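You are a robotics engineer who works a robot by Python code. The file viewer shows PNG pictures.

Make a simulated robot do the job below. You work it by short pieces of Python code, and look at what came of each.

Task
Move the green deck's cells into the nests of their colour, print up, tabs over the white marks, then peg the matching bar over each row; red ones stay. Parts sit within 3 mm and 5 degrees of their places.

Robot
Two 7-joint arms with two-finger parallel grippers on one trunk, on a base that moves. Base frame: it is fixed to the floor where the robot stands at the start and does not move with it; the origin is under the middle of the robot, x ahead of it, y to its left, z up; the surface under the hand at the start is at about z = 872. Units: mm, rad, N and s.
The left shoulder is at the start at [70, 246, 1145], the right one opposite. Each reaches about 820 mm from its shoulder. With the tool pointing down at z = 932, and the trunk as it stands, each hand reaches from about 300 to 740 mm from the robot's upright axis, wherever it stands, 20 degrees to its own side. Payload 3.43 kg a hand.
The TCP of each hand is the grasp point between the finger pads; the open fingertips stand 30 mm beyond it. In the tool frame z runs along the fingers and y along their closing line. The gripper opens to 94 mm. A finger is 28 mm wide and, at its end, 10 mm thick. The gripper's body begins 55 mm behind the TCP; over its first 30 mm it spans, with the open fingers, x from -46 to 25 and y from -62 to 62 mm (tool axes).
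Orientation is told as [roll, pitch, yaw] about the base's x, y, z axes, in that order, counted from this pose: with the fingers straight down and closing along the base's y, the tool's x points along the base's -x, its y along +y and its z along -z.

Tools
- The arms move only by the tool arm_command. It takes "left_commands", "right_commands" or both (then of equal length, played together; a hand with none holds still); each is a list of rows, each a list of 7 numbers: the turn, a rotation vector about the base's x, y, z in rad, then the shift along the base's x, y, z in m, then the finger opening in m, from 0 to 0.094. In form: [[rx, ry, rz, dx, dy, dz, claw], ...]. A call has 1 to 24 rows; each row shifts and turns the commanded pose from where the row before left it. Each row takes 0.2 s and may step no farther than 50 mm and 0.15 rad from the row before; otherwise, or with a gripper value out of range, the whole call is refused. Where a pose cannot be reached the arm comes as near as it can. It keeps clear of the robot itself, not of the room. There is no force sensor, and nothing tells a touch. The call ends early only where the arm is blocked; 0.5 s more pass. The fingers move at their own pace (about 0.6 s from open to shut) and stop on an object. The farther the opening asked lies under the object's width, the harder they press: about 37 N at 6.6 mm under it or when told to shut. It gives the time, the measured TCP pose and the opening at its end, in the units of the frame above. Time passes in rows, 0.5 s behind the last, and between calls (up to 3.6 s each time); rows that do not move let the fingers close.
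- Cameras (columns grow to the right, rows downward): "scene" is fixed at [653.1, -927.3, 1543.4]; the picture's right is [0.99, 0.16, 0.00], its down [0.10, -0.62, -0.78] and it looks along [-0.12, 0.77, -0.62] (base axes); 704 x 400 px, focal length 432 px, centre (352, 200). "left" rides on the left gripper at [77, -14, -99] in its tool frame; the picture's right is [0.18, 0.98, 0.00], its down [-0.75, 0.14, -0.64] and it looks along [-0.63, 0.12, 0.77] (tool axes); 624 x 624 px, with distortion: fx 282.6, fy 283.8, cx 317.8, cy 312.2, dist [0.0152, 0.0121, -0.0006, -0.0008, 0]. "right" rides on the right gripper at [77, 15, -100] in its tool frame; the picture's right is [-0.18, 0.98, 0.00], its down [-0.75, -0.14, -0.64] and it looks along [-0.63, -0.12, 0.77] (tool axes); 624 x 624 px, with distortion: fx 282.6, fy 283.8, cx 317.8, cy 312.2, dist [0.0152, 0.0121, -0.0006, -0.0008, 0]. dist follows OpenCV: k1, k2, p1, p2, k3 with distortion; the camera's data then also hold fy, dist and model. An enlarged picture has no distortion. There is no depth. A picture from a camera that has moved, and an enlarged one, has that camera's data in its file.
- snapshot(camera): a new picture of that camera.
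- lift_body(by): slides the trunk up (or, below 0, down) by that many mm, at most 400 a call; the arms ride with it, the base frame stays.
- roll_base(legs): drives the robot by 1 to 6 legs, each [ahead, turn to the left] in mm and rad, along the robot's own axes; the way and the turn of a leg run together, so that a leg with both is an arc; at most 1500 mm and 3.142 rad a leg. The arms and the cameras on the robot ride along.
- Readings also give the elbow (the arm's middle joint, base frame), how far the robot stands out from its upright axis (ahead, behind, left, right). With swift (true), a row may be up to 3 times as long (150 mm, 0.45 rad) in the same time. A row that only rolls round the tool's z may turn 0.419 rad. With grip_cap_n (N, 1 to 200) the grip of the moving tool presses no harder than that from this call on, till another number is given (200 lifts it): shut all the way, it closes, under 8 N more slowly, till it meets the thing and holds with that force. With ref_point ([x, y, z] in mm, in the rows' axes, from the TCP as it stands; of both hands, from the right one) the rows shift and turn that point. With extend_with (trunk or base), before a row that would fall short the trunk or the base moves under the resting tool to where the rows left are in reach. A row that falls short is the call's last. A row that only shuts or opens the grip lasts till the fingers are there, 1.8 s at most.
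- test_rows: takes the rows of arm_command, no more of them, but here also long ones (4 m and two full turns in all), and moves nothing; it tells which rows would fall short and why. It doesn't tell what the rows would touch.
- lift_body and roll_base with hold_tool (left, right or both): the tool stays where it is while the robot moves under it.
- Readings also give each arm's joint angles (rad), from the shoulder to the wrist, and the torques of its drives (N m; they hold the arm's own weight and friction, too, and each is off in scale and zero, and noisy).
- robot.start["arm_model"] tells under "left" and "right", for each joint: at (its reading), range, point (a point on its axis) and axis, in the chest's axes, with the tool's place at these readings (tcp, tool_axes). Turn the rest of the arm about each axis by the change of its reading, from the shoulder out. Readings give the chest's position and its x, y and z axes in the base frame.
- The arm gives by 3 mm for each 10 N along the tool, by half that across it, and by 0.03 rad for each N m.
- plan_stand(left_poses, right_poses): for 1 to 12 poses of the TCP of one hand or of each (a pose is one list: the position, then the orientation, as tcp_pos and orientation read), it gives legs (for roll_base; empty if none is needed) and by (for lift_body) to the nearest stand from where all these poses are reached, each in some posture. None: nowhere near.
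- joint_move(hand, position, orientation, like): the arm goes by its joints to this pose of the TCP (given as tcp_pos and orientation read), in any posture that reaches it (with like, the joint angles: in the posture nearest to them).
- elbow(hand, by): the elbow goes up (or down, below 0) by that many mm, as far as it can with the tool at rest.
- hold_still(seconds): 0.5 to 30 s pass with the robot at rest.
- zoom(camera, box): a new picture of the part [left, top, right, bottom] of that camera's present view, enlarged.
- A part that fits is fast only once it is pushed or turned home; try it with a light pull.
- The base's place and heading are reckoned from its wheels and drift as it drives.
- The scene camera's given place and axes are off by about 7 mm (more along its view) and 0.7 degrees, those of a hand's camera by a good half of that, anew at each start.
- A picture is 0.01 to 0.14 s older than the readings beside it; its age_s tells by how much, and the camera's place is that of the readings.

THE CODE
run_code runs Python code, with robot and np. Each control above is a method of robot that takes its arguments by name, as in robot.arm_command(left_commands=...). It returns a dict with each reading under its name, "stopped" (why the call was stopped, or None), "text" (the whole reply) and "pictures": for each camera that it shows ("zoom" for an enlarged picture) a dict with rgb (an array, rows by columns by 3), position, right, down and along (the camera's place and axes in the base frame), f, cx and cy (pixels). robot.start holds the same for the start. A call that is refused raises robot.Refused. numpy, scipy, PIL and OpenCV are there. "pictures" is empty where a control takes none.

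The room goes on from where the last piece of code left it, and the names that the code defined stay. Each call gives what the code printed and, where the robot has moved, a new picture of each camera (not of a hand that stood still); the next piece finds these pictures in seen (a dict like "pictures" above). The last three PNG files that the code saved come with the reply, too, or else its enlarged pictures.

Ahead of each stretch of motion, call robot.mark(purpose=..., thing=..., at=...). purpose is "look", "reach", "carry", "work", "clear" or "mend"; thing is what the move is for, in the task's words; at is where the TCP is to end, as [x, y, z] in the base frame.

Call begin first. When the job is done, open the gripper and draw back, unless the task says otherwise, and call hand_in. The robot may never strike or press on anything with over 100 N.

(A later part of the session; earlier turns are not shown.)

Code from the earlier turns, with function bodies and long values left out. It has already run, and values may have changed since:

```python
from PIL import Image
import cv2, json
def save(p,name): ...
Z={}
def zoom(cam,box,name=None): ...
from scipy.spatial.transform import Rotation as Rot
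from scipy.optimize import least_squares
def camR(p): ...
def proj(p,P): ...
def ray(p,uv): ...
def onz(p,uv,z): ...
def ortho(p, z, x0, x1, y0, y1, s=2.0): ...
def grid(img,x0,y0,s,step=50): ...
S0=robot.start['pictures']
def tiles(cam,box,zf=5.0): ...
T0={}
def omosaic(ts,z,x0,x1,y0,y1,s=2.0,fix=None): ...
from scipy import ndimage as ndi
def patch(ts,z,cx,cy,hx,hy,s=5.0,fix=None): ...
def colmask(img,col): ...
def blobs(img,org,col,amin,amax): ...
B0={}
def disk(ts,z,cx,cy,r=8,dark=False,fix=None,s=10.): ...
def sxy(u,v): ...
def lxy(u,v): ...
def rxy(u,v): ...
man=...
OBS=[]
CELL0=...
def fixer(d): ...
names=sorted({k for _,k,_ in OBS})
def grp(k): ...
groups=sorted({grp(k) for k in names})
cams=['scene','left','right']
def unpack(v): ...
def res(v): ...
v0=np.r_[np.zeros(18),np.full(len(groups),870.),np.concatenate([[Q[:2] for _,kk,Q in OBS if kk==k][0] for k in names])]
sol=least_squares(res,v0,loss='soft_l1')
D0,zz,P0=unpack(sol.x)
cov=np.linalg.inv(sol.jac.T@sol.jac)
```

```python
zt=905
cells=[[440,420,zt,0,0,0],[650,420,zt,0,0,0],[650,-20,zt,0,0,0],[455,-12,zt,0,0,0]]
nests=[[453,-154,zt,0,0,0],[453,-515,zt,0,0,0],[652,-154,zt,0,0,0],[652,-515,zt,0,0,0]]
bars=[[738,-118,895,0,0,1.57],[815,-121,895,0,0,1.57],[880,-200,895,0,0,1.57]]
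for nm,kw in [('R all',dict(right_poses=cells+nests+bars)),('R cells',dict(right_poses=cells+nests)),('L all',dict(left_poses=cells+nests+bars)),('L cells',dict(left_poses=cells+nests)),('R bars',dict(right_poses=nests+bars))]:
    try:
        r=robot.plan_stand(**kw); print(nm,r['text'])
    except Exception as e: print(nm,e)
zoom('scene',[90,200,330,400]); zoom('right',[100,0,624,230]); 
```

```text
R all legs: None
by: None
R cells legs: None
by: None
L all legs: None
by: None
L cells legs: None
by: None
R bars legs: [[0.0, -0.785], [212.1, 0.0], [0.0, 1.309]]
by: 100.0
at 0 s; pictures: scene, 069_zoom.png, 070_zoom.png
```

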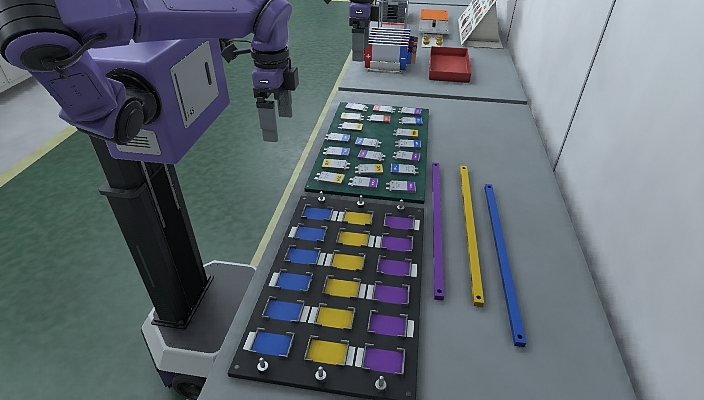

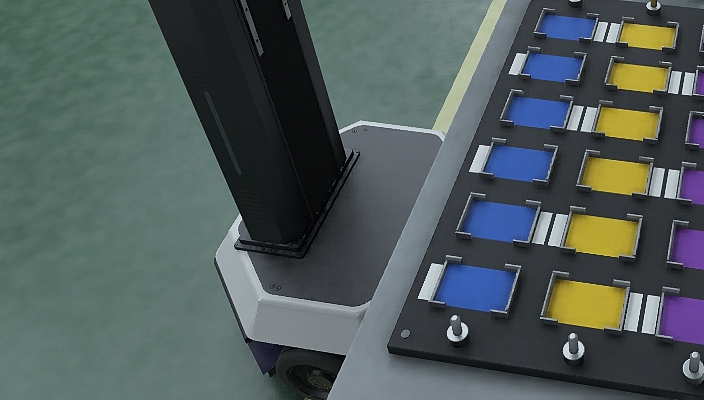

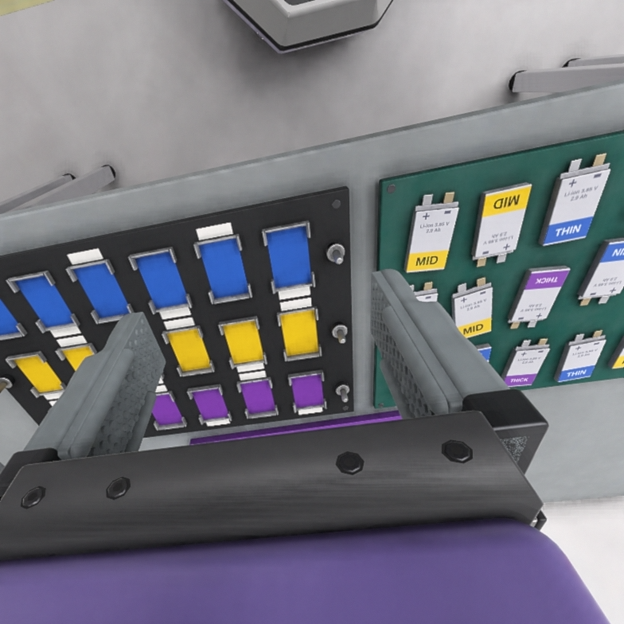

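```python
Image.fromarray(grid(omosaic([S0['right']],0,-100,900,-1100,1100,0.7),-100,-1100,0.7,100)).save('f1.png')
Image.fromarray(grid(omosaic([S0['scene']],330,-500,500,-500,500,0.8),-500,-500,0.8,100)).save('f2.png')
AM=robot.start['arm_model']
def fk(hand,q,full=False):
    m=AM[hand]; R=np.eye(3); t=np.zeros(3); pts=[];axs=[]
    for i in range(7):
        p=np.array(m['point'][i]); a=np.array(m['axis'][i]); a=a/np.linalg.norm(a)
        pts.append(R@p+t); axs.append(R@a)
        Ri=Rot.from_rotvec(a*(q[i]-m['at'][i])).as_matrix()
        t=R@(p-Ri@p)+t; R=R@Ri
    P=R@np.array(m['tcp'])+t; A=R@np.array(m['tool_axes']).T
    return (P,A,np.array(pts),np.array(axs)) if full else (P,A)
for h in ('left','right'):
    P,A,pts,axs=fk(h,AM[h]['at'],True)
    print(h,P,np.linalg.norm(np.diff(pts,axis=0),axis=1),np.linalg.norm(pts[5]-pts[1]),np.linalg.norm(pts[3]-pts[1]),np.linalg.norm(pts[5]-pts[3]))
    for q4 in (0.035,0.2,0.4,0.6):
        q=np.array(AM[h]['at']); q[3]=q4; P,A,pts,axs=fk(h,q,True); print(q4,np.linalg.norm(pts[5]-pts[1]))
    print(np.round([axs[i]@axs[i+1] for i in range(6)],3))
```

```text
left [498.9 221.   14.9] [ 69.2         86.8290274  204.85428968 111.06417064 227.44260815
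  55.00009091] 475.8703289762874 291.03827926923975 335.78834107217006
0.035 624.9524984099406
0.2 626.8189667622319
0.4 623.3950683110158
0.6 613.7749482005257
[ 0.  -0.   0.   0.   0.5  0.5]
right [ 386.4 -174.6   -7. ] [ 69.2         86.85263381 204.85260555 111.0153593  227.4890327
  55.00009091] 372.21915587460035 291.05781212673196 335.7830400720084
0.035 624.9643785132217
0.2 626.8333460559957
0.4 623.4123111287665
0.6 613.7948449294138
[ 0.   0.   0.  -0.   0.5  0.5]
at 0 s; pictures: f1.png, f2.png
```

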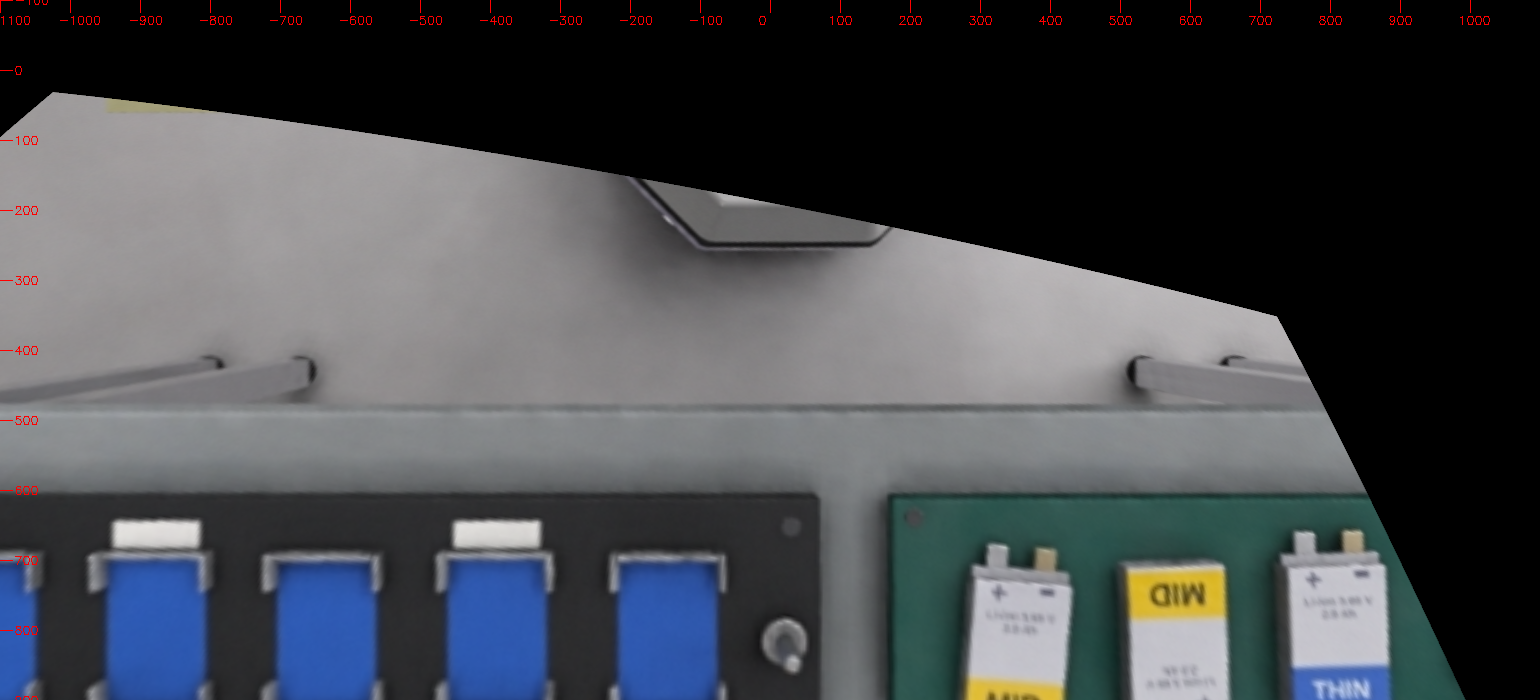

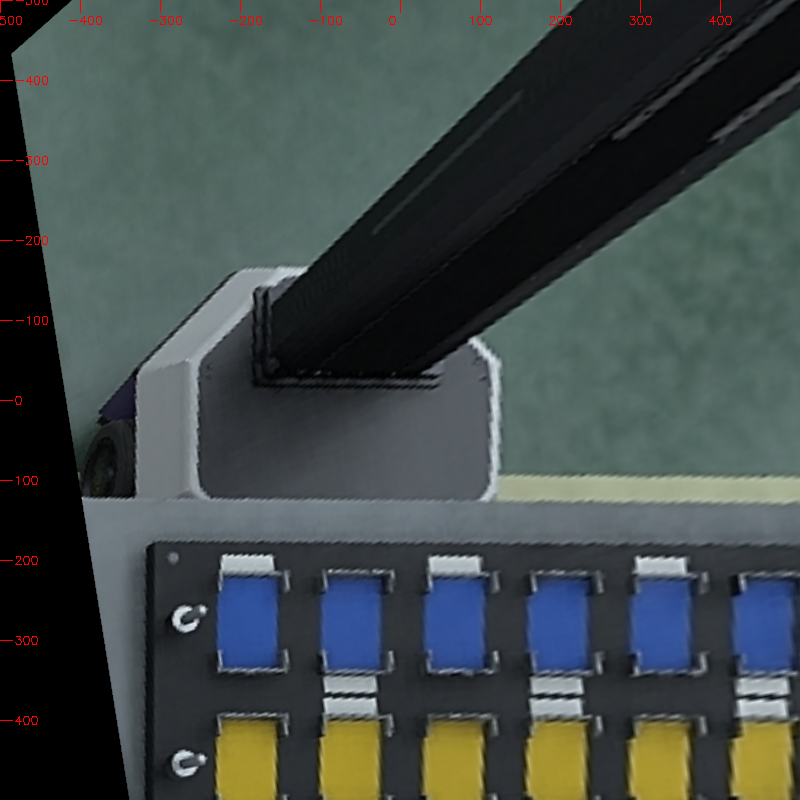

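```python
z=zoom('scene',[0,0,352,200],'ch')
ps=fixer(D0['scene'])(S0['scene'])
def sym(uvn,uvf):
    dn=ray(ps,uvn)[0]; df=ray(ps,uvf)[0]
    f=lambda v: np.r_[np.cross(np.array([v[0],-v[1],v[2]])-ps['position'],dn),np.cross(np.array([v[0],v[1],v[2]])-ps['position'],df)]
    s=least_squares(f,[100,150,1000]); return s.x,s.cost
print(sym((175,165),(228,100)))
def Rtool(yaw,roll=0,pitch=0):
    return Rot.from_euler('xyz',[roll,pitch,yaw]).as_matrix()@np.diag([-1,1,-1.])
def ik(hand,P,A,q0,wq=0.0):
    rg=np.array(AM[hand]['range']); q=np.array(q0,float)
    for it in range(60):
        p,a,pts,axs=fk(hand,q,True)
        e=np.r_[(P-p)/300,Rot.from_matrix(A@a.T).as_rotvec()]
        if np.linalg.norm(e)<1e-4: return q,True
        J=np.vstack([np.cross(axs,p-pts).T/300,axs.T])
        dq=J.T@np.linalg.solve(J@J.T+1e-3*np.eye(6),e)
        dq*=min(1,0.4/np.abs(dq).max())
        q=np.clip(q+dq,rg[:,0]+0.03,rg[:,1]-0.03)
    return q,False
def shoulders(bx,by,th):
    c,s=np.cos(th),np.sin(th)
    return {h:np.array([bx+c*70-s*y,by+s*70+c*y]) for h,y in (('left',246),('right',-246))}
from scipy.optimize import linear_sum_assignment
NX={'B':453,'Y':552,'P':651}; NY=[-154-72.25*j for j in range(6)]
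def evalstand(bx,by,th,dz):
    sh=shoulders(bx,by,th); H=1146+dz-1095
    def m(h,x,y):
        d=np.sqrt((x-sh[h][0])**2+(y-sh[h][1])**2+H*H); return min(625-d,d-250)
    worst=1e9
    for col in 'BYP':
        ids=[i for i in CELL0 if CELL0[i][0]==col]
        M=np.array([[max(min(m(h,*CELL0[i][1:]),m(h,NX[col],y)) for h in sh) for y in NY] for i in ids])
        r,c=linear_sum_assignment(np.exp(-M/10)); worst=min(worst,M[r,c].min())
    b=min(m('right',x,y) for x,y in [(738,-118),(815,-121),(880,-200),(453,-335),(552,-335),(651,-335)])
    return worst,b
R_=[]
for bx in range(100,281,20):
    for by in (0,-25,-50,-75,-100):
        for th in np.arange(-0.3,0.51,0.1):
            for dz in (0,60):
                R_.append((bx,by,round(th,2),dz)+evalstand(bx,by,th,dz))
R_=np.array(R_)
np.set_printoptions(suppress=True,precision=2,linewidth=160)
for bx in range(100,281,20):
    r=R_[R_[:,0]==bx]; print(r[np.argmax(r[:,4])], r[np.argmax(r[:,5])], r[np.argmax(r[:,4:].min(1))], r[(r[:,1]==0)&(r[:,2]==0)&(r[:,3]==0)][0,4:])
```

```text
(array([121.10442782, 168.95890759, 989.29040332]), np.float64(15.968950419326058))
[ 100.    -75.     -0.2     0.     -2.43 -147.99] [100.     0.     0.5   60.   -93.48   6.47] [100.   -75.     0.2    0.   -45.74 -47.29] [-51.   -88.31]
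[ 120.    -75.     -0.2     0.     11.22 -128.32] [120.     0.     0.4   60.   -78.46  -3.9 ] [120.   -75.     0.2    0.   -30.01 -27.59] [-36.92 -68.41]
[ 140.    -75.     -0.2    60.     14.81 -115.28] [140.     0.     0.2   60.   -62.16  -7.93] [140.   -75.     0.2   60.   -22.08 -22.79] [-23.15 -48.51]
[ 160.   -100.     -0.1    60.     14.74  -75.61] [160.     0.     0.1   60.   -38.06 -11.68] [160.   -50.     0.1   60.    -7.67 -17.47] [ -9.71 -28.62]
[ 180.   -100.     -0.1    60.     15.17  -56.36] [180.     0.     0.    60.    -4.4  -16.36] [180.     0.     0.    60.    -4.4  -16.36] [ -6.34 -22.56]
[200.   -50.     0.    60.     7.1  -32.44] [200.     0.     0.    60.    -4.15 -18.2 ] [200.     0.     0.    60.    -4.15 -18.2 ] [-20.35 -40.21]
[ 220.   -100.      0.     60.     -0.71  -52.49] [220.     0.    -0.1   60.   -11.01 -16.42] [220.     0.    -0.1   60.   -11.01 -16.42] [-14.96 -57.41]
[240.   -25.     0.1   60.    -7.29 -72.1 ] [240.     0.    -0.2   60.   -15.67 -13.2 ] [240.     0.    -0.2   60.   -15.67 -13.2 ] [-16.84 -74.01]
[260.     0.    -0.2   60.   -13.91 -29.22] [260.     0.    -0.3   60.   -18.03 -13.03] [260.     0.    -0.3   60.   -18.03 -13.03] [-35.61 -89.84]
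[280.     0.    -0.3   60.   -12.81 -25.08] [280.     0.    -0.3   60.   -12.81 -25.08] [280.     0.    -0.3   60.   -12.81 -25.08] [ -54.13 -104.63]
at 0 s; pictures: 072_zoom.png
```

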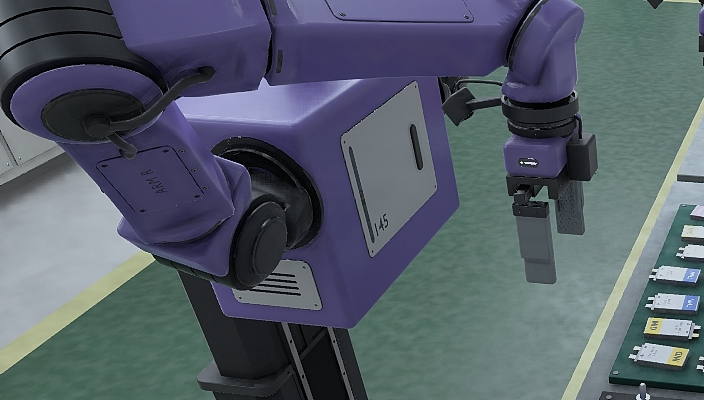

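```python
# refit with the stated surface height as a prior
def res2(v):
    D,zz,P=unpack(v); return np.r_[res(v),(zz['plate']-872.3)/0.5]
sol=least_squares(res2,sol.x,loss='soft_l1'); D0,zz,P0=unpack(sol.x); print(zz)
FX={c:fixer(D0[c]) for c in cams}
def ticks(img,org,step=5):
    x0,y0,s=org; img=img.copy()
    for x in np.arange(np.ceil(x0/step)*step,x0+img.shape[0]/s,step):
        r=int(round((x-x0)*s)); big=abs(x/(2*step)-round(x/(2*step)))<1e-6
        cv2.line(img,(0,r),(10 if big else 5,r),(255,0,0),1)
        if big: cv2.putText(img,str(int(x)),(12,r+4),0,0.35,(255,0,0),1)
    for y in np.arange(np.ceil(y0/step)*step,y0+img.shape[1]/s,step):
        c=int(round((y-y0)*s)); big=abs(y/(2*step)-round(y/(2*step)))<1e-6
        cv2.line(img,(c,0),(c,10 if big else 5),(255,0,0),1)
        if big: cv2.putText(img,str(int(y)),(c-12,22),0,0.35,(255,0,0),1)
    return img
a=ticks(*patch(T0['right'],872,453,-154,50,35,8,FX['right']))
b=ticks(*patch(T0['scene'],872,453,-154,50,35,8,FX['scene']))
Image.fromarray(np.hstack([a,b])).save('p1.png')
a=ticks(*patch(T0['left'],881,441,202,50,35,8,FX['left']))
b=ticks(*patch(T0['scene'],881,441,202,50,35,8,FX['scene']))
Image.fromarray(np.hstack([a,b])).save('p2.png')
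def vpatch(ts,c,e1,e2,h1,h2,s=10,fix=None):
    # plane through c spanned by e1 (right) and e2 (up)
    a=(np.arange(int(2*h1*s))+.5)/s-h1; b=h2-(np.arange(int(2*h2*s))+.5)/s
    P=np.array(c,float)+b[:,None,None]*np.array(e2,float)+a[None,:,None]*np.array(e1,float)
    out=np.zeros(P.shape[:2]+(3,),np.uint8); best=np.zeros(P.shape[:2])
    for p in ts:
        if fix is not None: p=fix(p)
        uv=proj(p,P).astype(np.float32); H,W=p['rgb'].shape[:2]
        sc=np.minimum(np.minimum(uv[...,0],W-uv[...,0]),np.minimum(uv[...,1],H-uv[...,1])); m=sc>best
        if m.any(): out[m]=cv2.remap(p['rgb'],uv[...,0]-0.5,uv[...,1]-0.5,cv2.INTER_CUBIC)[m]; best[m]=sc[m]
    return out
ims=[]
for (x,y) in [(552,-563.5),(651,-563.5),(552,-106),(651,-106)]:
    ims.append(ticks(vpatch(T0['scene'],[x,y,890],[1,0,0],[0,0,1],15,30,12,FX['scene']),(-920,x-15,12)))
Image.fromarray(np.hstack(ims)).save('p3.png')
```

```text
{'bar': np.float64(873.0053187598259), 'cB': np.float64(880.9958046764018), 'cP': np.float64(880.8343641144947), 'cR': np.float64(880.6957850653248), 'cY': np.float64(880.9305284387602), 'griv': np.float64(873.449142250488), 'plate': np.float64(872.3122963489889), 'riv': np.float64(873.3760719012698)}
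at 0 s; pictures: p1.png, p2.png, p3.png
```

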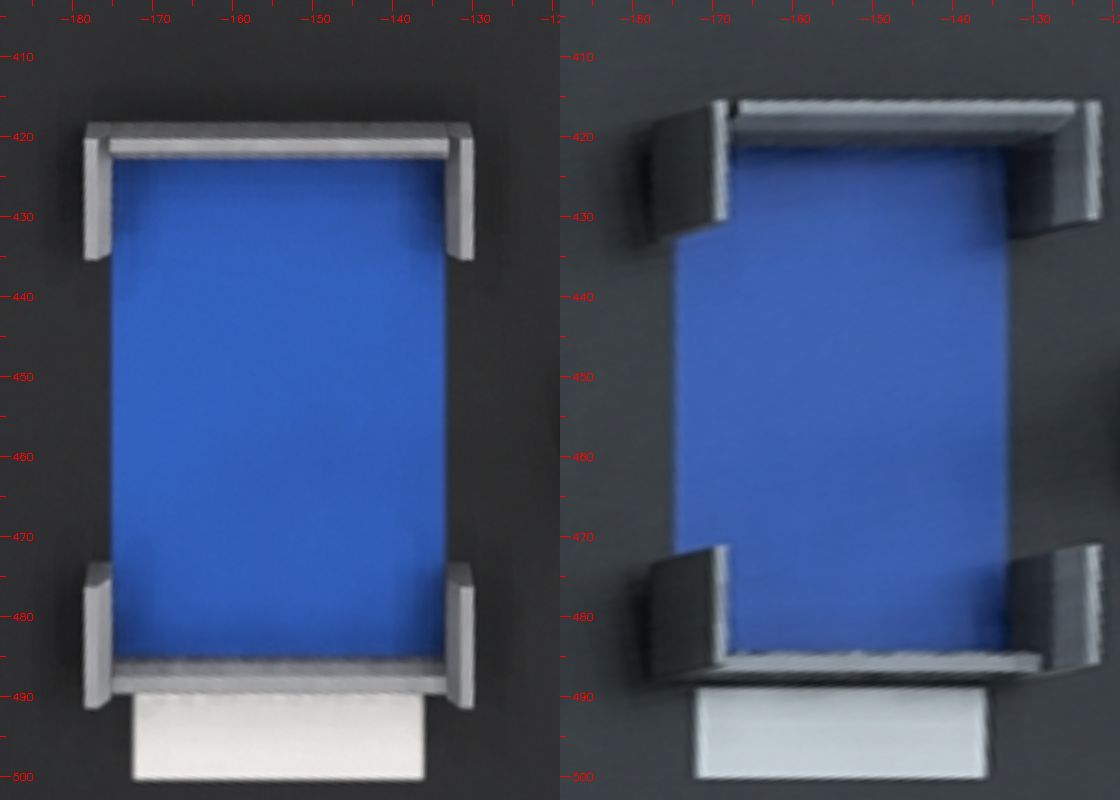

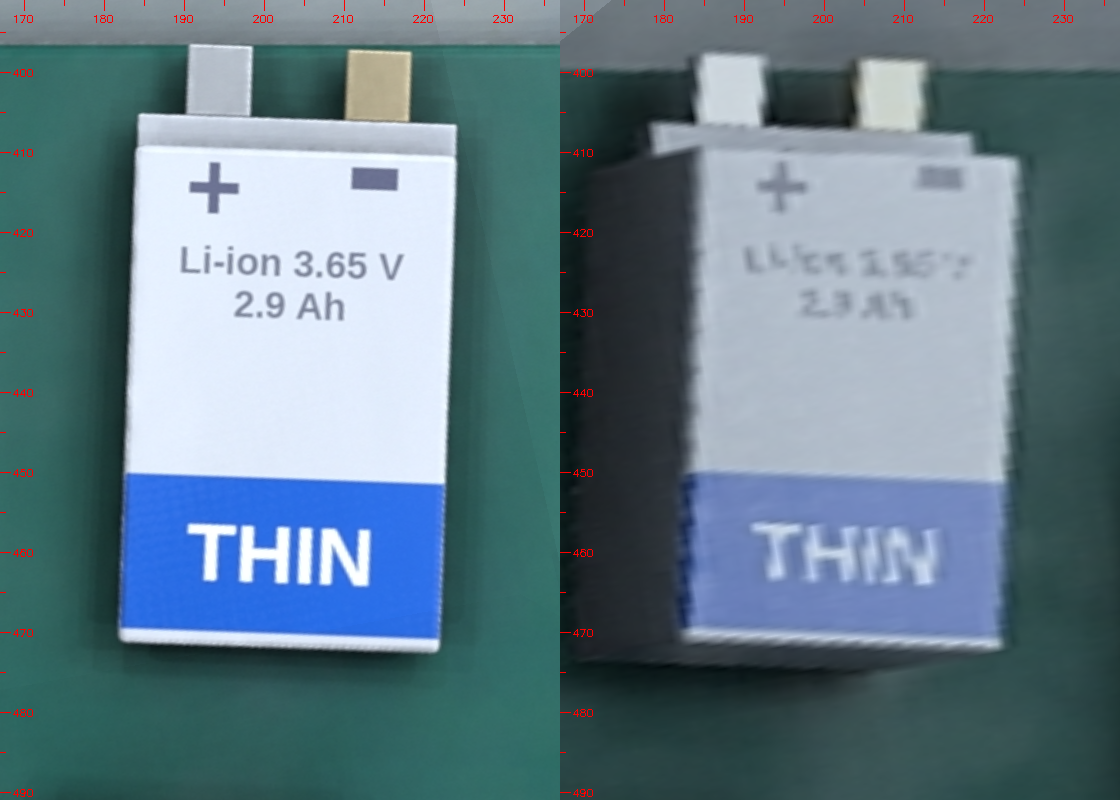

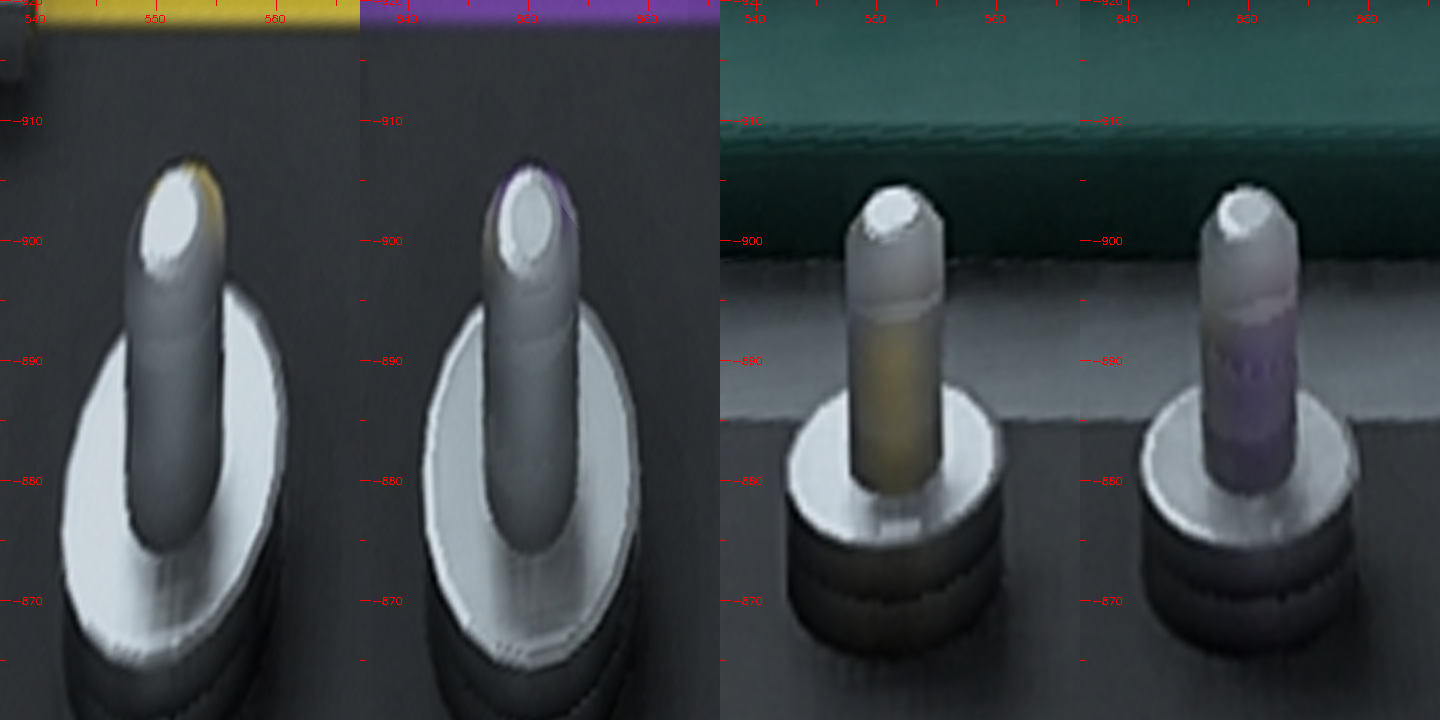

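```python
ZP=872.3; ZC=880.9
NX={'B':453.0,'Y':551.5,'P':650.0}; NY=[-154.1-72.28*j for j in range(6)]
def nest_tab(col,j): return (1 if j%2==0 else -1)*(-1 if col=='Y' else 1)
TAB={i:(1 if i in (2,6,7,10,11,13,20) else -1) for i in CELL0}
CELL={}
for i,(col,_,_) in CELL0.items():
    b=P0[f'c{col}{i}']; ys=[]
    for cam in cams:
        for bb in B0[cam]:
            if bb['col']==col and bb['fill']>0.95:
                q=onz(FX[cam](S0[cam]),proj(S0[cam],[bb['x'],bb['y'],bb['z']]),ZC)[0]
                if np.hypot(*(q-b)[:2])<4: ys.append(np.radians(bb['yaw'])+D0[cam][5]-(0.0 if cam!='scene' else -0.004))
    yaw=np.median(ys); c=b[:2]+TAB[i]*19.5*np.array([np.cos(yaw),np.sin(yaw)])
    CELL[i]=dict(col=col,xy=c,yaw=yaw,tab=TAB[i]); print(i,col,c.round(1),np.degrees(ys).round(1),TAB[i])
def torobot(st,x,y,yaw):
    c,s=np.cos(st[2]),np.sin(st[2]); dx,dy=x-st[0],y-st[1]
    return c*dx+s*dy,-s*dx+c*dy,yaw-st[2]
def trows(st,poses):
    cur=np.array([385.5,-174.0,1137.5,0.003]); rows=[]
    for (x,y,z,yaw) in poses:
        X,Y,W=torobot(st,x,y,yaw); n=np.array([X,Y,z,W]); d=n-cur; cur=n
        k=2 if abs(d[3])>3 else 1
        rows+= [[0,0,d[3]/k,*(d[:3]/1000/k),0.05]]*k
    return robot.test_rows(right_commands=rows)
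st1=(0,0,0.45); st2=(66,53,0.9)
r=trows(st1,[(459,-10,960,0),(459,-10,903,0),(459,-10,965,0),(551,-154,965,0),(551,-154,903,0),(655,133,903,0),(650,-515,903,0),(453,-515,903,0),(453,-226,965,0),(470,278,903,0)])
print(r['text']); print(r.keys())
r=trows(st2,[(457,419,903,0),(650,419,903,0),(650,-154,903,0),(453,345,903,0),(551,-226,965,0),(453,-371,903,0),(656,349,903,0)])
print(r['text'])
r=trows(st2,[(656,349,903,0),(453,-298,965,3.14),(453,-298,903,3.14),(880,-200,895,1.6),(453,-335,950,1.57),(453,-335,910,1.57),(815,-121,895,1.6),(551,-335,910,1.57)])
print(r['text'])
```

```text
1 Y [459.7  -9.7] [-4.2 -4.6 -4.8] -1
2 Y [453.   56.8] [1.6 1.9 1.8] 1
3 B [453.2 123.2] [2.1 2.  1.8] -1
4 B [441. 203.] [-2. -2.] -1
5 Y [469.9 278.3] [-0.6] -1
6 Y [452.8 345. ] [2.] 1
7 P [456.9 419.1] [-8.9] 1
8 P [551.8 -14.9] [0.4 0.3] -1
9 Y [558.3  50.2] [11.1 11.1] -1
10 P [545.2 118.9] [-5.  -4.9 -5.2] 1
11 B [525.6 189. ] [-3. -3.] 1
12 P [650.3 -15.2] [4.6 4.6] -1
13 B [641.9  64.1] [3.9] 1
14 P [655.8 133.3] [-3.9 -3.9] -1
15 B [656.9 202.6] [5.  5.  4.5] -1
16 Y [645.7 267.4] [0.4 0.7] -1
17 B [656.2 349.8] [6.4 6.3] -1
18 P [650.  419.3] [-4.2] -1
19 R [551.7 348.1] [0.4 0.6] -1
20 R [551.3 420.1] [-2.1 -2.6] 1
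every row is in reach
dict_keys(['stopped', 'text', 'every row is in reach', 'pictures'])
right hand would fall short: row 5, 6, 7 (row 5: joint 4 at its end (1 is at the shoulder); short by 353.0 mm and 0.0 rad; another posture of the arm reaches the last pose; with extend_with the robot looks for a place from which the rows are in reach)
right hand would fall short: row 3, 4, 5, 6, 7, 8 (row 3: joint 4 at its end (1 is at the shoulder); short by 319.0 mm and 1.466 rad; another posture of the arm reaches the last pose; with extend_with the robot looks for a place from which the rows are in reach)
at 0 s; pictures: scene
```

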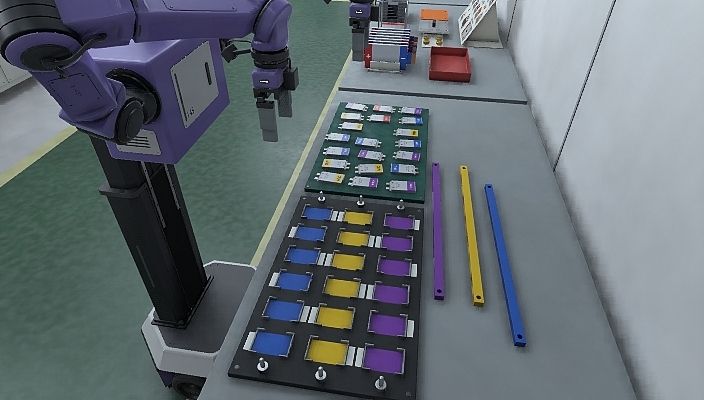

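```python
r=trows(st2,[(457,419,903,0),(650,419,903,0),(650,-154,903,0),(620,100,965,0),(453,345,903,0),(610,120,965,0),(610,-100,965,0),(551,-226,965,0),(453,-371,903,0),(620,-150,965,0),(656,349,903,0)])
print(r['text'])
r=trows(st2,[(656,349,903,0),(640,-100,965,2.0),(453,-298,965,3.14),(453,-298,903,3.14),(880,-200,895,1.6),(453,-335,950,1.57),(453,-335,910,1.57),(815,-121,895,1.6),(551,-335,910,1.57)])
print(r['text'])
r=trows(st2,[(656,349,903,0),(640,-100,965,-1.0),(453,-335,950,-1.57),(453,-335,910,-1.57),(880,-200,895,-1.6)])
print(r['text'])
r=trows(st1,[(552,-15,903,0),(650,-298,903,3.14),(558,50,903,3.3),(551,-371,903,0)])
print(r['text'])
r=trows(st1,[(459,-10,903,0),(551,-515,903,3.14),(650,-15,903,3.3),(650,-443,903,0)])
print(r['text'])
```

```text
every row is in reach
right hand would fall short: row 3, 4, 5, 6, 7, 8 (row 3: joint 2 at its end (1 is at the shoulder); short by 196.0 mm and 0.82 rad; another posture of the arm reaches the last pose; with extend_with the robot looks for a place from which the rows are in reach)
every row is in reach
every row is in reach
every row is in reach
at 0 s; pictures: scene
```

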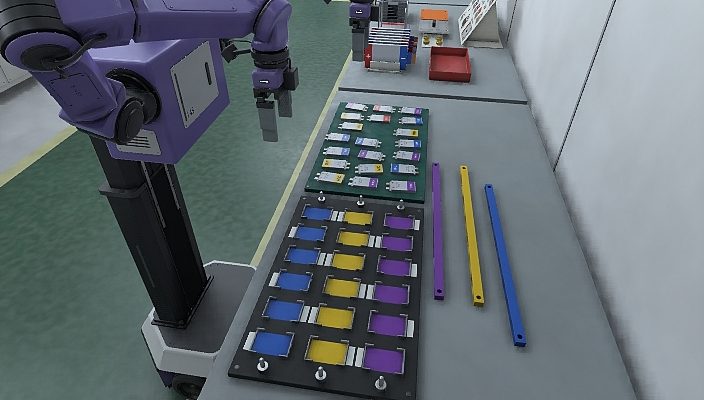

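```python
r=trows(st2,[(656,349,903,0),(620,-150,965,0),(453,-515,965,0),(453,-515,903,0),(620,-150,965,0),(650,419,903,0),(650,-154,903,3.14),(738,-118,895,1.6),(650,-335,910,1.57),(815,-121,895,1.6),(551,-335,910,1.57),(880,-200,895,1.6),(453,-335,950,1.57)])
print(r['text'])
r=trows(st2,[(650,419,903,0),(650,-298,903,-3.14),(738,-118,895,-1.55),(650,-335,910,-1.57),(815,-121,895,-1.55),(551,-335,910,-1.57),(880,-200,895,-1.55),(453,-335,950,-1.57),(453,-335,905,-1.57)])
print(r['text'])
def toolpose(r,h='right'):
    o=r[h+'_orientation']; return np.array(r[h+'_tcp_pos'],float),Rtool(o[2],o[0],o[1])
def intool(p,r):
    t,A=toolpose(r); q=dict(p); q['position']=A.T@(p['position']-t)
    for k in ('right','down','along'): q[k]=A.T@p[k]
    return q
pt=intool(S0['right'],robot.start); print({k:pt[k].round(4) for k in ('position','right','down','along')})
np.set_printoptions(precision=4)
print(camR(pt))
TT=[intool(p,robot.start) for p in T0['right']]
ims=[ticks(vpatch(TT,[0,y,10],[1,0,0],[0,0,-1],30,35,10),(-25,-30,10)) for y in (-47,47)]
Image.fromarray(np.hstack(ims)).save('p1.png')
a=zoom('right',[170,240,274,344]); b=zoom('right',[385,210,489,314])
Image.fromarray(np.hstack([a['rgb'],b['rgb']])).save('p2.png'); Z['fa']=a; Z['fb']=b
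```

```text
Traceback (most recent call last):
  File "code15", line 2, in <module>
    r=trows(st2,[(656,349,903,0),(620,-150,965,0),(453,-515,965,0),(453,-515,903,0),(620,-150,965,0),(650,419,903,0),(650,-154,903,3.14),(738,-118,895,1.6),(650,-335,910,1.57),(815,-121,895,1.6),(551,-335,910,1.57),(880,-200,895,1.6),(453,-335,950,1.57)])
  File "code13", line 25, in trows
    return robot.test_rows(right_commands=rows)
           ~~~~~~~~~~~~~~~^^^^^^^^^^^^^^^^^^^^^
Refused: row 13 goes too far
at 0 s; pictures: scene
```

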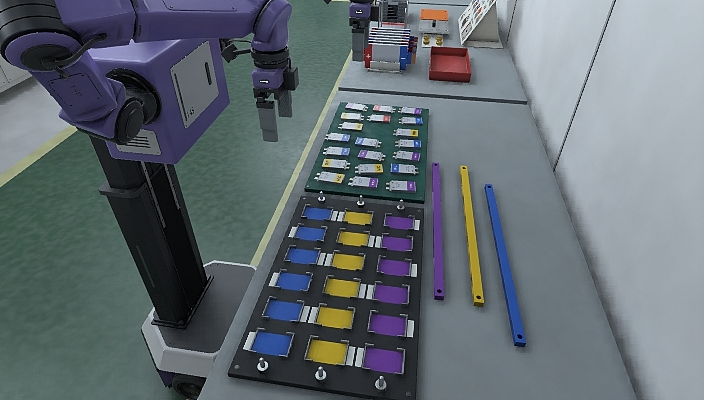

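```python
print(trows(st2,[(656,349,903,0),(620,-150,965,0),(453,-515,965,0),(453,-515,903,0),(620,-150,965,0),(650,419,903,0)])['text'])
print(trows(st2,[(650,419,903,0),(650,-154,903,3.14),(738,-118,895,1.6),(650,-335,910,1.57),(815,-121,895,1.6),(551,-335,910,1.57),(880,-200,895,1.6),(453,-335,950,1.57)])['text'])
print(trows(st2,[(650,419,903,0),(650,-298,903,-3.14),(738,-118,895,-1.55),(650,-335,910,-1.57),(815,-121,895,-1.55),(551,-335,910,-1.57),(880,-200,895,-1.55),(453,-335,950,-1.57),(453,-335,905,-1.57)])['text'])
def toolpose(r,h='right'):
    o=r[h+'_orientation']; return np.array(r[h+'_tcp_pos'],float),Rtool(o[2],o[0],o[1])
def intool(p,r):
    t,A=toolpose(r); q=dict(p); q['position']=A.T@(p['position']-t)
    for k in ('right','down','along'): q[k]=A.T@p[k]
    return q
np.set_printoptions(precision=4)
pt=intool(S0['right'],robot.start); print(pt['position'])
print(camR(pt))
TT=[intool(p,robot.start) for p in T0['right']]
ims=[ticks(vpatch(TT,[0,y,10],[1,0,0],[0,0,-1],30,35,10),(-25,-30,10)) for y in (-47,47)]
Image.fromarray(np.hstack(ims)).save('p1.png')
a=zoom('right',[170,240,274,344]); b=zoom('right',[385,210,489,314])
Image.fromarray(np.hstack([a['rgb'],b['rgb']])).save('p2.png'); Z['fa']=a; Z['fb']=b
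```

```text
every row is in reach
right hand would fall short: row 9 (row 9: joint 2 at its end (1 is at the shoulder); short by 186.0 mm and 0.017 rad; another posture of the arm reaches the last pose; with extend_with the robot looks for a place from which the rows are in reach)
every row is in reach
[  76.7588   13.7309 -100.2537]
[[-0.1855  0.9826 -0.0011]
 [-0.754  -0.1431 -0.6412]
 [-0.6301 -0.118   0.7675]]
at 0 s; pictures: scene, p1.png, p2.png
```

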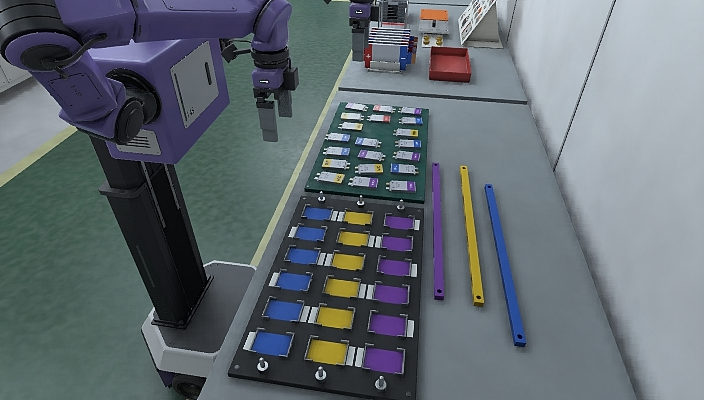

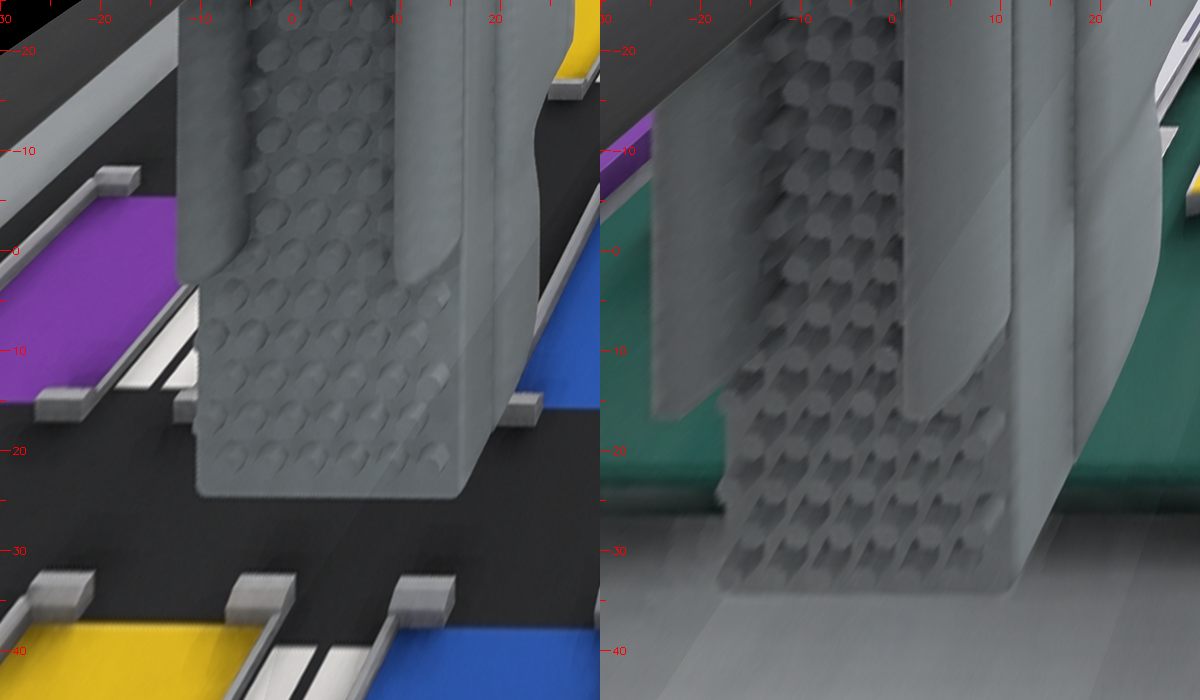

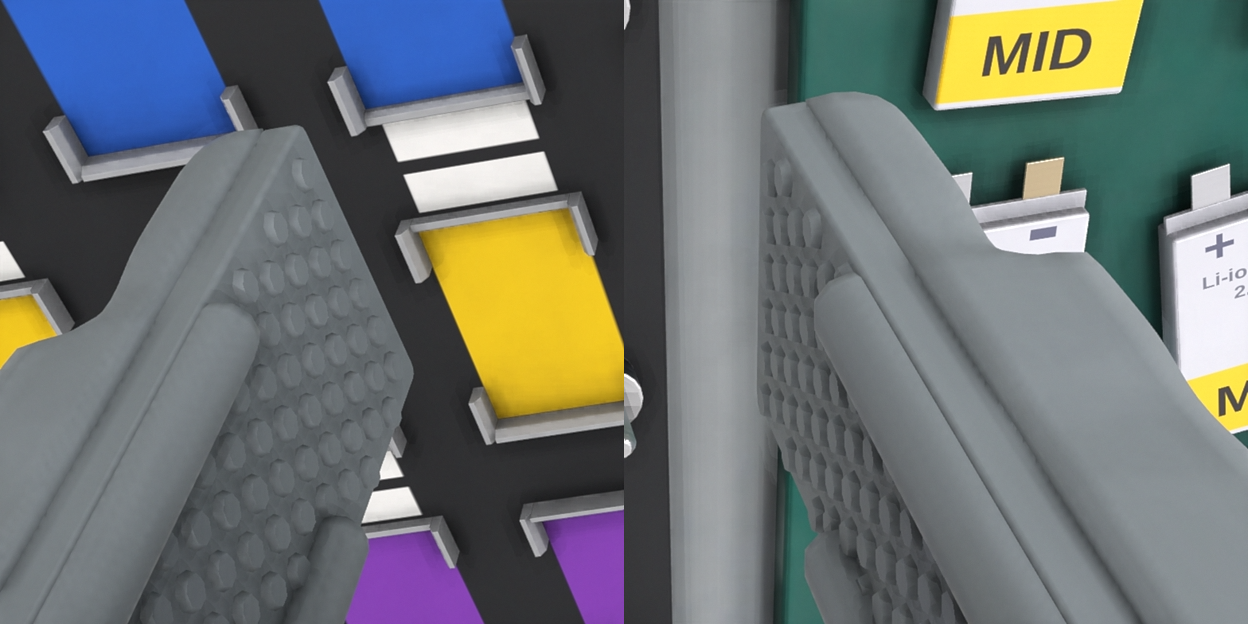

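```python
def Tm(R,t):
    T=np.eye(4); T[:3,:3]=R; T[:3,3]=t; return T
def Tinv(T): return Tm(T[:3,:3].T,-T[:3,:3].T@T[:3,3])
def Tv(v): return Tm(Rot.from_rotvec(v[3:]).as_matrix(),v[:3])
def vT(T): return np.r_[T[:3,3],Rot.from_matrix(T[:3,:3]).as_rotvec()]
def Rz(a): return Rot.from_rotvec([0,0,a]).as_matrix()
def app(T,P): return np.asarray(P)@T[:3,:3].T+T[:3,3]
def camT(p):
    U,_,V=np.linalg.svd(camR(p).T); return Tm(U@V,p['position'])
def withT(p,T):
    q=dict(p); q['position']=T[:3,3].copy(); q['right'],q['down'],q['along']=T[:3,0].copy(),T[:3,1].copy(),T[:3,2].copy(); return q
def toolT(r):
    t,A=toolpose(r); return Tm(A,t)
HE=camT(pt); HE[:3,3]=[76.5,15.3,-100]      # camera in tool
CW={'B':[-.5,-.5,1],'Y':[.5,.5,-1],'P':[.5,-1,.5],'R':[1,-.5,-.5],'W':[.33,.33,.33]}
def seg(a,b,n,cls,tag,step=3.0):
    a,b=np.array(a,float),np.array(b,float); k=max(2,int(np.linalg.norm(b-a)/step)+1)
    return [(a+(b-a)*t,np.array(n,float),cls,tag) for t in np.linspace(0,1,k)]
def cell_edges(col,tag):   # cell frame: origin at middle of the top face, +x toward the tabs
    return seg([-9.65,-17,0],[-9.65,17,0],[1,0,0],col,tag,2)+seg([-29.65,-17,0],[-29.65,17,0],[-1,0,0],col,tag,2)+seg([-27,20,0],[-12,20,0],[0,1,0],col,tag,2)+seg([-27,-20,0],[-12,-20,0],[0,-1,0],col,tag,2)
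def cellT(c): return Tm(Rz(c['yaw']+(0 if c['tab']>0 else np.pi)),[*c['xy'],c.get('z',ZC)])
def tr_edges(T,E): return [(app(T,P),T[:3,:3]@n,c,t) for P,n,c,t in E]
FILLED={}; HELD=None; BARBOX={}
def map_edges(cells=True):
    E=[]
    for col in 'BYP':
        for j in range(6):
            x,y,t=NX[col],NY[j],nest_tab(col,j); z=ZP
            if (col,j) not in FILLED:
                for s in (1,-1): E+=seg([x-17,y+21*s,z],[x+17,y+21*s,z],[0,s,0],col,('n',col,j))
                for s in (1,-1): E+=seg([x+32*s,y-15,z],[x+32*s,y+15,z],[s,0,0],col,('ne',col,j)) if False else []
            E+=seg([x+47.35*t,y-15,z],[x+47.35*t,y+15,z],[t,0,0],'W',('w',col,j))
            for s in (1,-1): E+=seg([x+39*t,y+18.1*s,z],[x+45.5*t,y+18.1*s,z],[0,s,0],'W',('w',col,j))
    if cells:
        for i,c in CELL.items():
            if i!=HELD and not c.get('unsure'): E+=tr_edges(cellT(c),cell_edges(c['col'],('c',i)))
    return E
def map_boxes():
    B=[]
    for col in 'BYP':
        for j in range(6):
            T=Tm(np.eye(3),[NX[col],NY[j],ZP])
            for sx in (1,-1):
                B.append((T,sorted([32*sx,35.2*sx])[0:1]+[-24,0.05],sorted([32*sx,35.2*sx])[1:]+[24,6.5 if sx!=nest_tab(col,j) else 3.5]))
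                for sy in (1,-1):
                    xs=sorted([20*sx,35.2*sx]); ys=sorted([21.1*sy,24.2*sy]); B.append((T,[xs[0],ys[0],0.05],[xs[1],ys[1],7.5]))
        for y in (-563.5,-106):
            T=Tm(np.eye(3),[NX[col],y,ZP]); B+=[(T,[-9,-9,0],[9,9,9]),(T,[-4.5,-4.5,0],[4.5,4.5,30])]
    for i,c in CELL.items():
        if i!=HELD: B+=[(cellT(c),[-32,-21,-9],[32,21,-0.6]),(cellT(c),[30,-17,-5.5],[45,17,-3])]
    B+=list(BARBOX.values())
    return B
def grip_boxes(Tt,w,held=None):
    B=[(Tt,[-16,w/2-4,-60],[16,w/2+20,32]),(Tt,[-16,-w/2-20,-60],[16,-w/2+4,32]),(Tt,[-60,-80,-75],[27,80,-53]),(Tt,[-60,-80,-300],[32,80,-75])]
    if held is not None: B.append((Tt,*held))
    return B
def hidden(C,P,boxes):
    h=np.zeros(len(P),bool)
    for T,lo,hi in boxes:
        Ti=Tinv(T); c=app(Ti,C); d=app(Ti,P)-c; d=np.where(abs(d)<1e-9,1e-9,d)
        t1=(np.array(lo)-c)/d; t2=(np.array(hi)-c)/d
        a=np.minimum(t1,t2).max(1); b=np.maximum(t1,t2).min(1)
        h|=(a<b)&(a<0.999)&(b>0)
    return h
def find_edges(pics,Tc,E,r,boxes=(),maxd=420,minc=22):
    P=np.array([e[0] for e in E]); N=np.array([e[1] for e in E]); C=Tc[:3,3]
    ok=(np.linalg.norm(P-C,axis=1)<maxd)&((P-C)@Tc[:3,2]>20)
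    idx=np.where(ok)[0]
    if len(boxes) and len(idx):
        hh=hidden(C,P[idx],boxes)|hidden(C,P[idx]+0.9*N[idx]*np.array([e[2]=='W' for e in E])[idx,None],boxes)|hidden(C,P[idx]-1.2*N[idx],boxes); idx=idx[~hh]
    ts=np.arange(-r-1,r+1.01,0.1); out=[]; done=np.zeros(len(P),bool)
    for p in sorted(pics,key=lambda p:-p['f']):
        ii=idx[~done[idx]]
        if not len(ii): break
        q=withT(p,Tc); Tg=np.cross(N[ii],[0,0,1.]) if True else 0
        uv=proj(q,P[ii,None,:]+ts[None,:,None]*N[ii,None,:]); H,W=p['rgb'].shape[:2]
        ins=((uv>3)&(uv<[W-3,H-3])).all((1,2)); ii=ii[ins]; uv=uv[ins]; Tg=Tg[ins]
        if not len(ii): continue
        done[ii]=True; im=p['rgb'].astype(np.float32); prof=0
        for o in (-0.6,0,0.6):
            u=proj(q,P[ii,None,:]+o*Tg[:,None,:]+ts[None,:,None]*N[ii,None,:]).astype(np.float32)
            prof=prof+cv2.remap(im,u[...,0]-.5,u[...,1]-.5,cv2.INTER_CUBIC)/3
        f=(prof*np.array([CW[E[i][2]] for i in ii])[:,None,:]).sum(2)
        for k,i in enumerate(ii):
            mmpx=0.1/np.linalg.norm(uv[k,1]-uv[k,0]); sg=max(2.0,mmpx*7)
            g=-ndi.gaussian_filter1d(f[k],sg,order=1,mode='nearest'); j=np.argmax(g[10:-10])+10
            if j<=10 or j>=len(ts)-11 or g[j]<=0: continue
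            w=int(2.5*sg); 
            if f[k][max(j-w,0)]-f[k][min(j+w,len(ts)-1)]<minc: continue
            lo=hi=j
            while lo>0 and g[lo-1]>0.5*g[j]: lo-=1
            while hi<len(ts)-1 and g[hi+1]>0.5*g[j]: hi+=1
            ww=g[lo:hi+1]-0.5*g[j]; t=(ts[lo:hi+1]*ww).sum()/ww.sum()
            out.append((i,t,mmpx))
    if not out: return None
    o=np.array(out); ii=o[:,0].astype(int); Q=P[ii]+o[:,1:2]*N[ii]
    d=(Q-C)@Tc[:3,:3]; d/=np.linalg.norm(d,axis=1,keepdims=True)
    return dict(P=P[ii],N=N[ii],d=d,t=o[:,1],s=np.hypot(0.12,0.3*o[:,2]),tag=[E[i][3] for i in ii],i=ii)
def edge_res(M,Tc,up=None):
    d=M['d']@Tc[:3,:3].T; C=Tc[:3,3]
    Q=C+d*((M['P'][:,2]-C[2])/d[:,2])[:,None]
    return ((Q-M['P'])*M['N']).sum(1)
def locate(pics,Tc0,E,boxfn,rs=(4,2,1),prior=(5,0.02),maxd=420):
    Tc=Tc0.copy()
    for r in rs:
        M=find_edges(pics,Tc,E,r,boxfn(Tc),maxd)
        f=lambda v: np.r_[edge_res(M,Tc0@Tv(v))/M['s'],v[:3]/prior[0],v[3:]/prior[1]]
        s=least_squares(f,vT(Tinv(Tc0)@Tc),loss='cauchy',f_scale=max(1.5,r*1.5),x_scale=[1,1,1,.005,.005,.005]); Tc=Tc0@Tv(s.x)
    M['e']=edge_res(M,Tc); M['cov']=np.linalg.inv(s.jac.T@s.jac)
    return Tc,M
def draw(p,Tc,M,name,sc=2):
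    im=cv2.resize(p['rgb'],None,fx=sc,fy=sc,interpolation=cv2.INTER_CUBIC); uv=proj(withT(p,Tc),M['P'])*sc
    for (u,v),e in zip(uv,M['e']): cv2.circle(im,(int(u),int(v)),1,(0,255,0) if abs(e)<0.5 else (255,0,0),-1)
    Image.fromarray(im).save(name)
Tc0=camT(FX['right'](S0['right']))
Tc,M=locate([S0['right']]+T0['right'],Tc0,map_edges(),lambda T:map_boxes()+grip_boxes(T@Tinv(HE),94),maxd=650)
print(len(M['e']),np.median(abs(M['e'])),vT(Tinv(Tc0)@Tc),np.sqrt(np.diag(M['cov'])))
print(vT(Tinv(toolT(robot.start))@Tc@Tinv(HE)))
for k in 'nwc':
    m=np.array([t[0]==k for t in M['tag']]); print(k,m.sum(),np.median(M['e'][m]),M['e'][m].std())
draw(S0['right'],Tc,M,'p1.png')
```

```text
760 0.13524354786827075 [ 0.1481 -0.0823  0.1384 -0.0001 -0.0001 -0.0001] [0.051  0.099  0.0275 0.0002 0.0001 0.0001]
[ 0.9193  1.2049 -2.4346  0.002   0.007   0.0001]
n 310 -0.13149276555998313 0.05201285941960966
w 189 0.05317747300648534 0.11958806514462006
c 261 -0.16450385351758848 0.1508652967996749
at 0 s; pictures: p1.png
```

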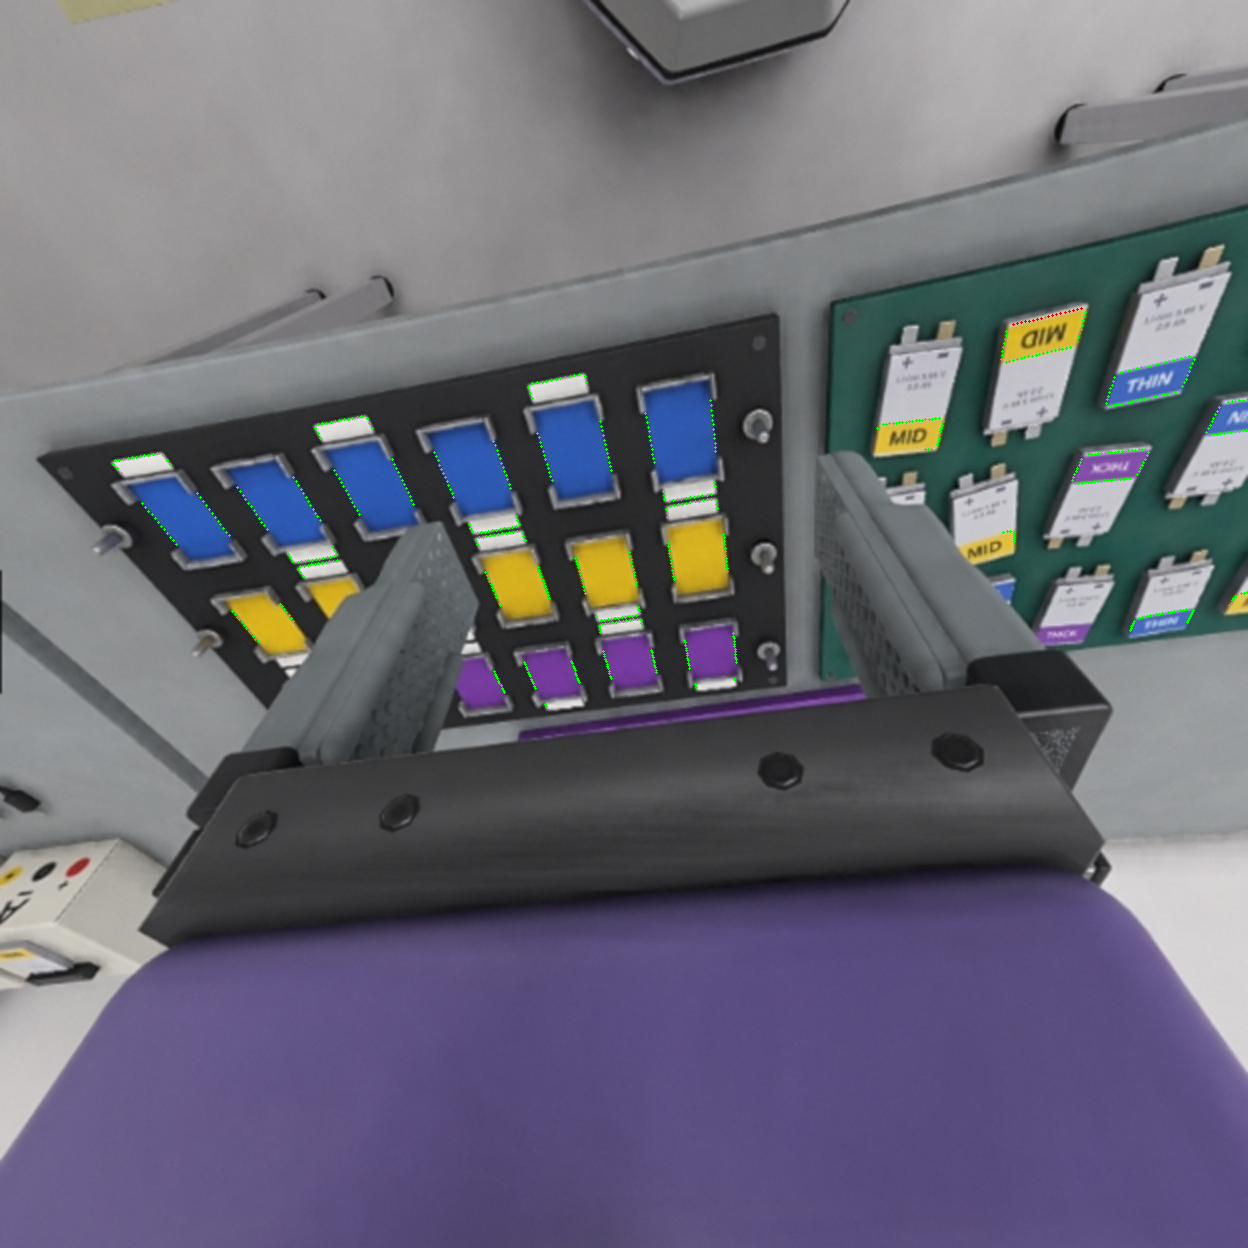

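```python
HE1=Tinv(toolT(robot.start))@Tc
fo=[(Z['fa'],(302,124),(14,-1)),(Z['fa'],(414,372),(-14,-1)),(Z['fb'],(138,108),(14,1)),(Z['fb'],(135,411),(-14,1))]
def f(v):
    T=HE1@Tv(np.r_[0,0,0,v[3:6]]); T[:3,3]=v[:3]
    r=[(proj(withT(p,T),[x*v[7]/14,s*v[6],30])-uv)/2.0 for p,uv,(x,s) in fo]
    return np.r_[np.concatenate(r),v[3:6]/0.002,(v[6]-47.5)/0.7,(v[7]-14)/0.3,(v[:3]-[77,14.5,-100])/2.5]
s=least_squares(f,[77,15,-100,0,0,0,47.5,14]); print(s.x,s.fun,np.sqrt(np.diag(np.linalg.inv(s.jac.T@s.jac))))
print(HE1[:3,3])
```

```text
[ 76.2057  15.8618 -99.856   -0.0002   0.0002  -0.0036  47.5457  14.0307] [-0.8111 -0.7185  1.1742  2.5241  0.3989  0.9745 -0.6555 -2.6909 -0.101   0.1097 -1.8073  0.0653  0.1023 -0.3177  0.5447  0.0576] [0.7954 0.3674 1.3005 0.002  0.0019 0.0014 0.4722 0.1568]
[  76.7192   16.7204 -102.9333]
at 0 s; pictures: none, as the robot has not moved
```

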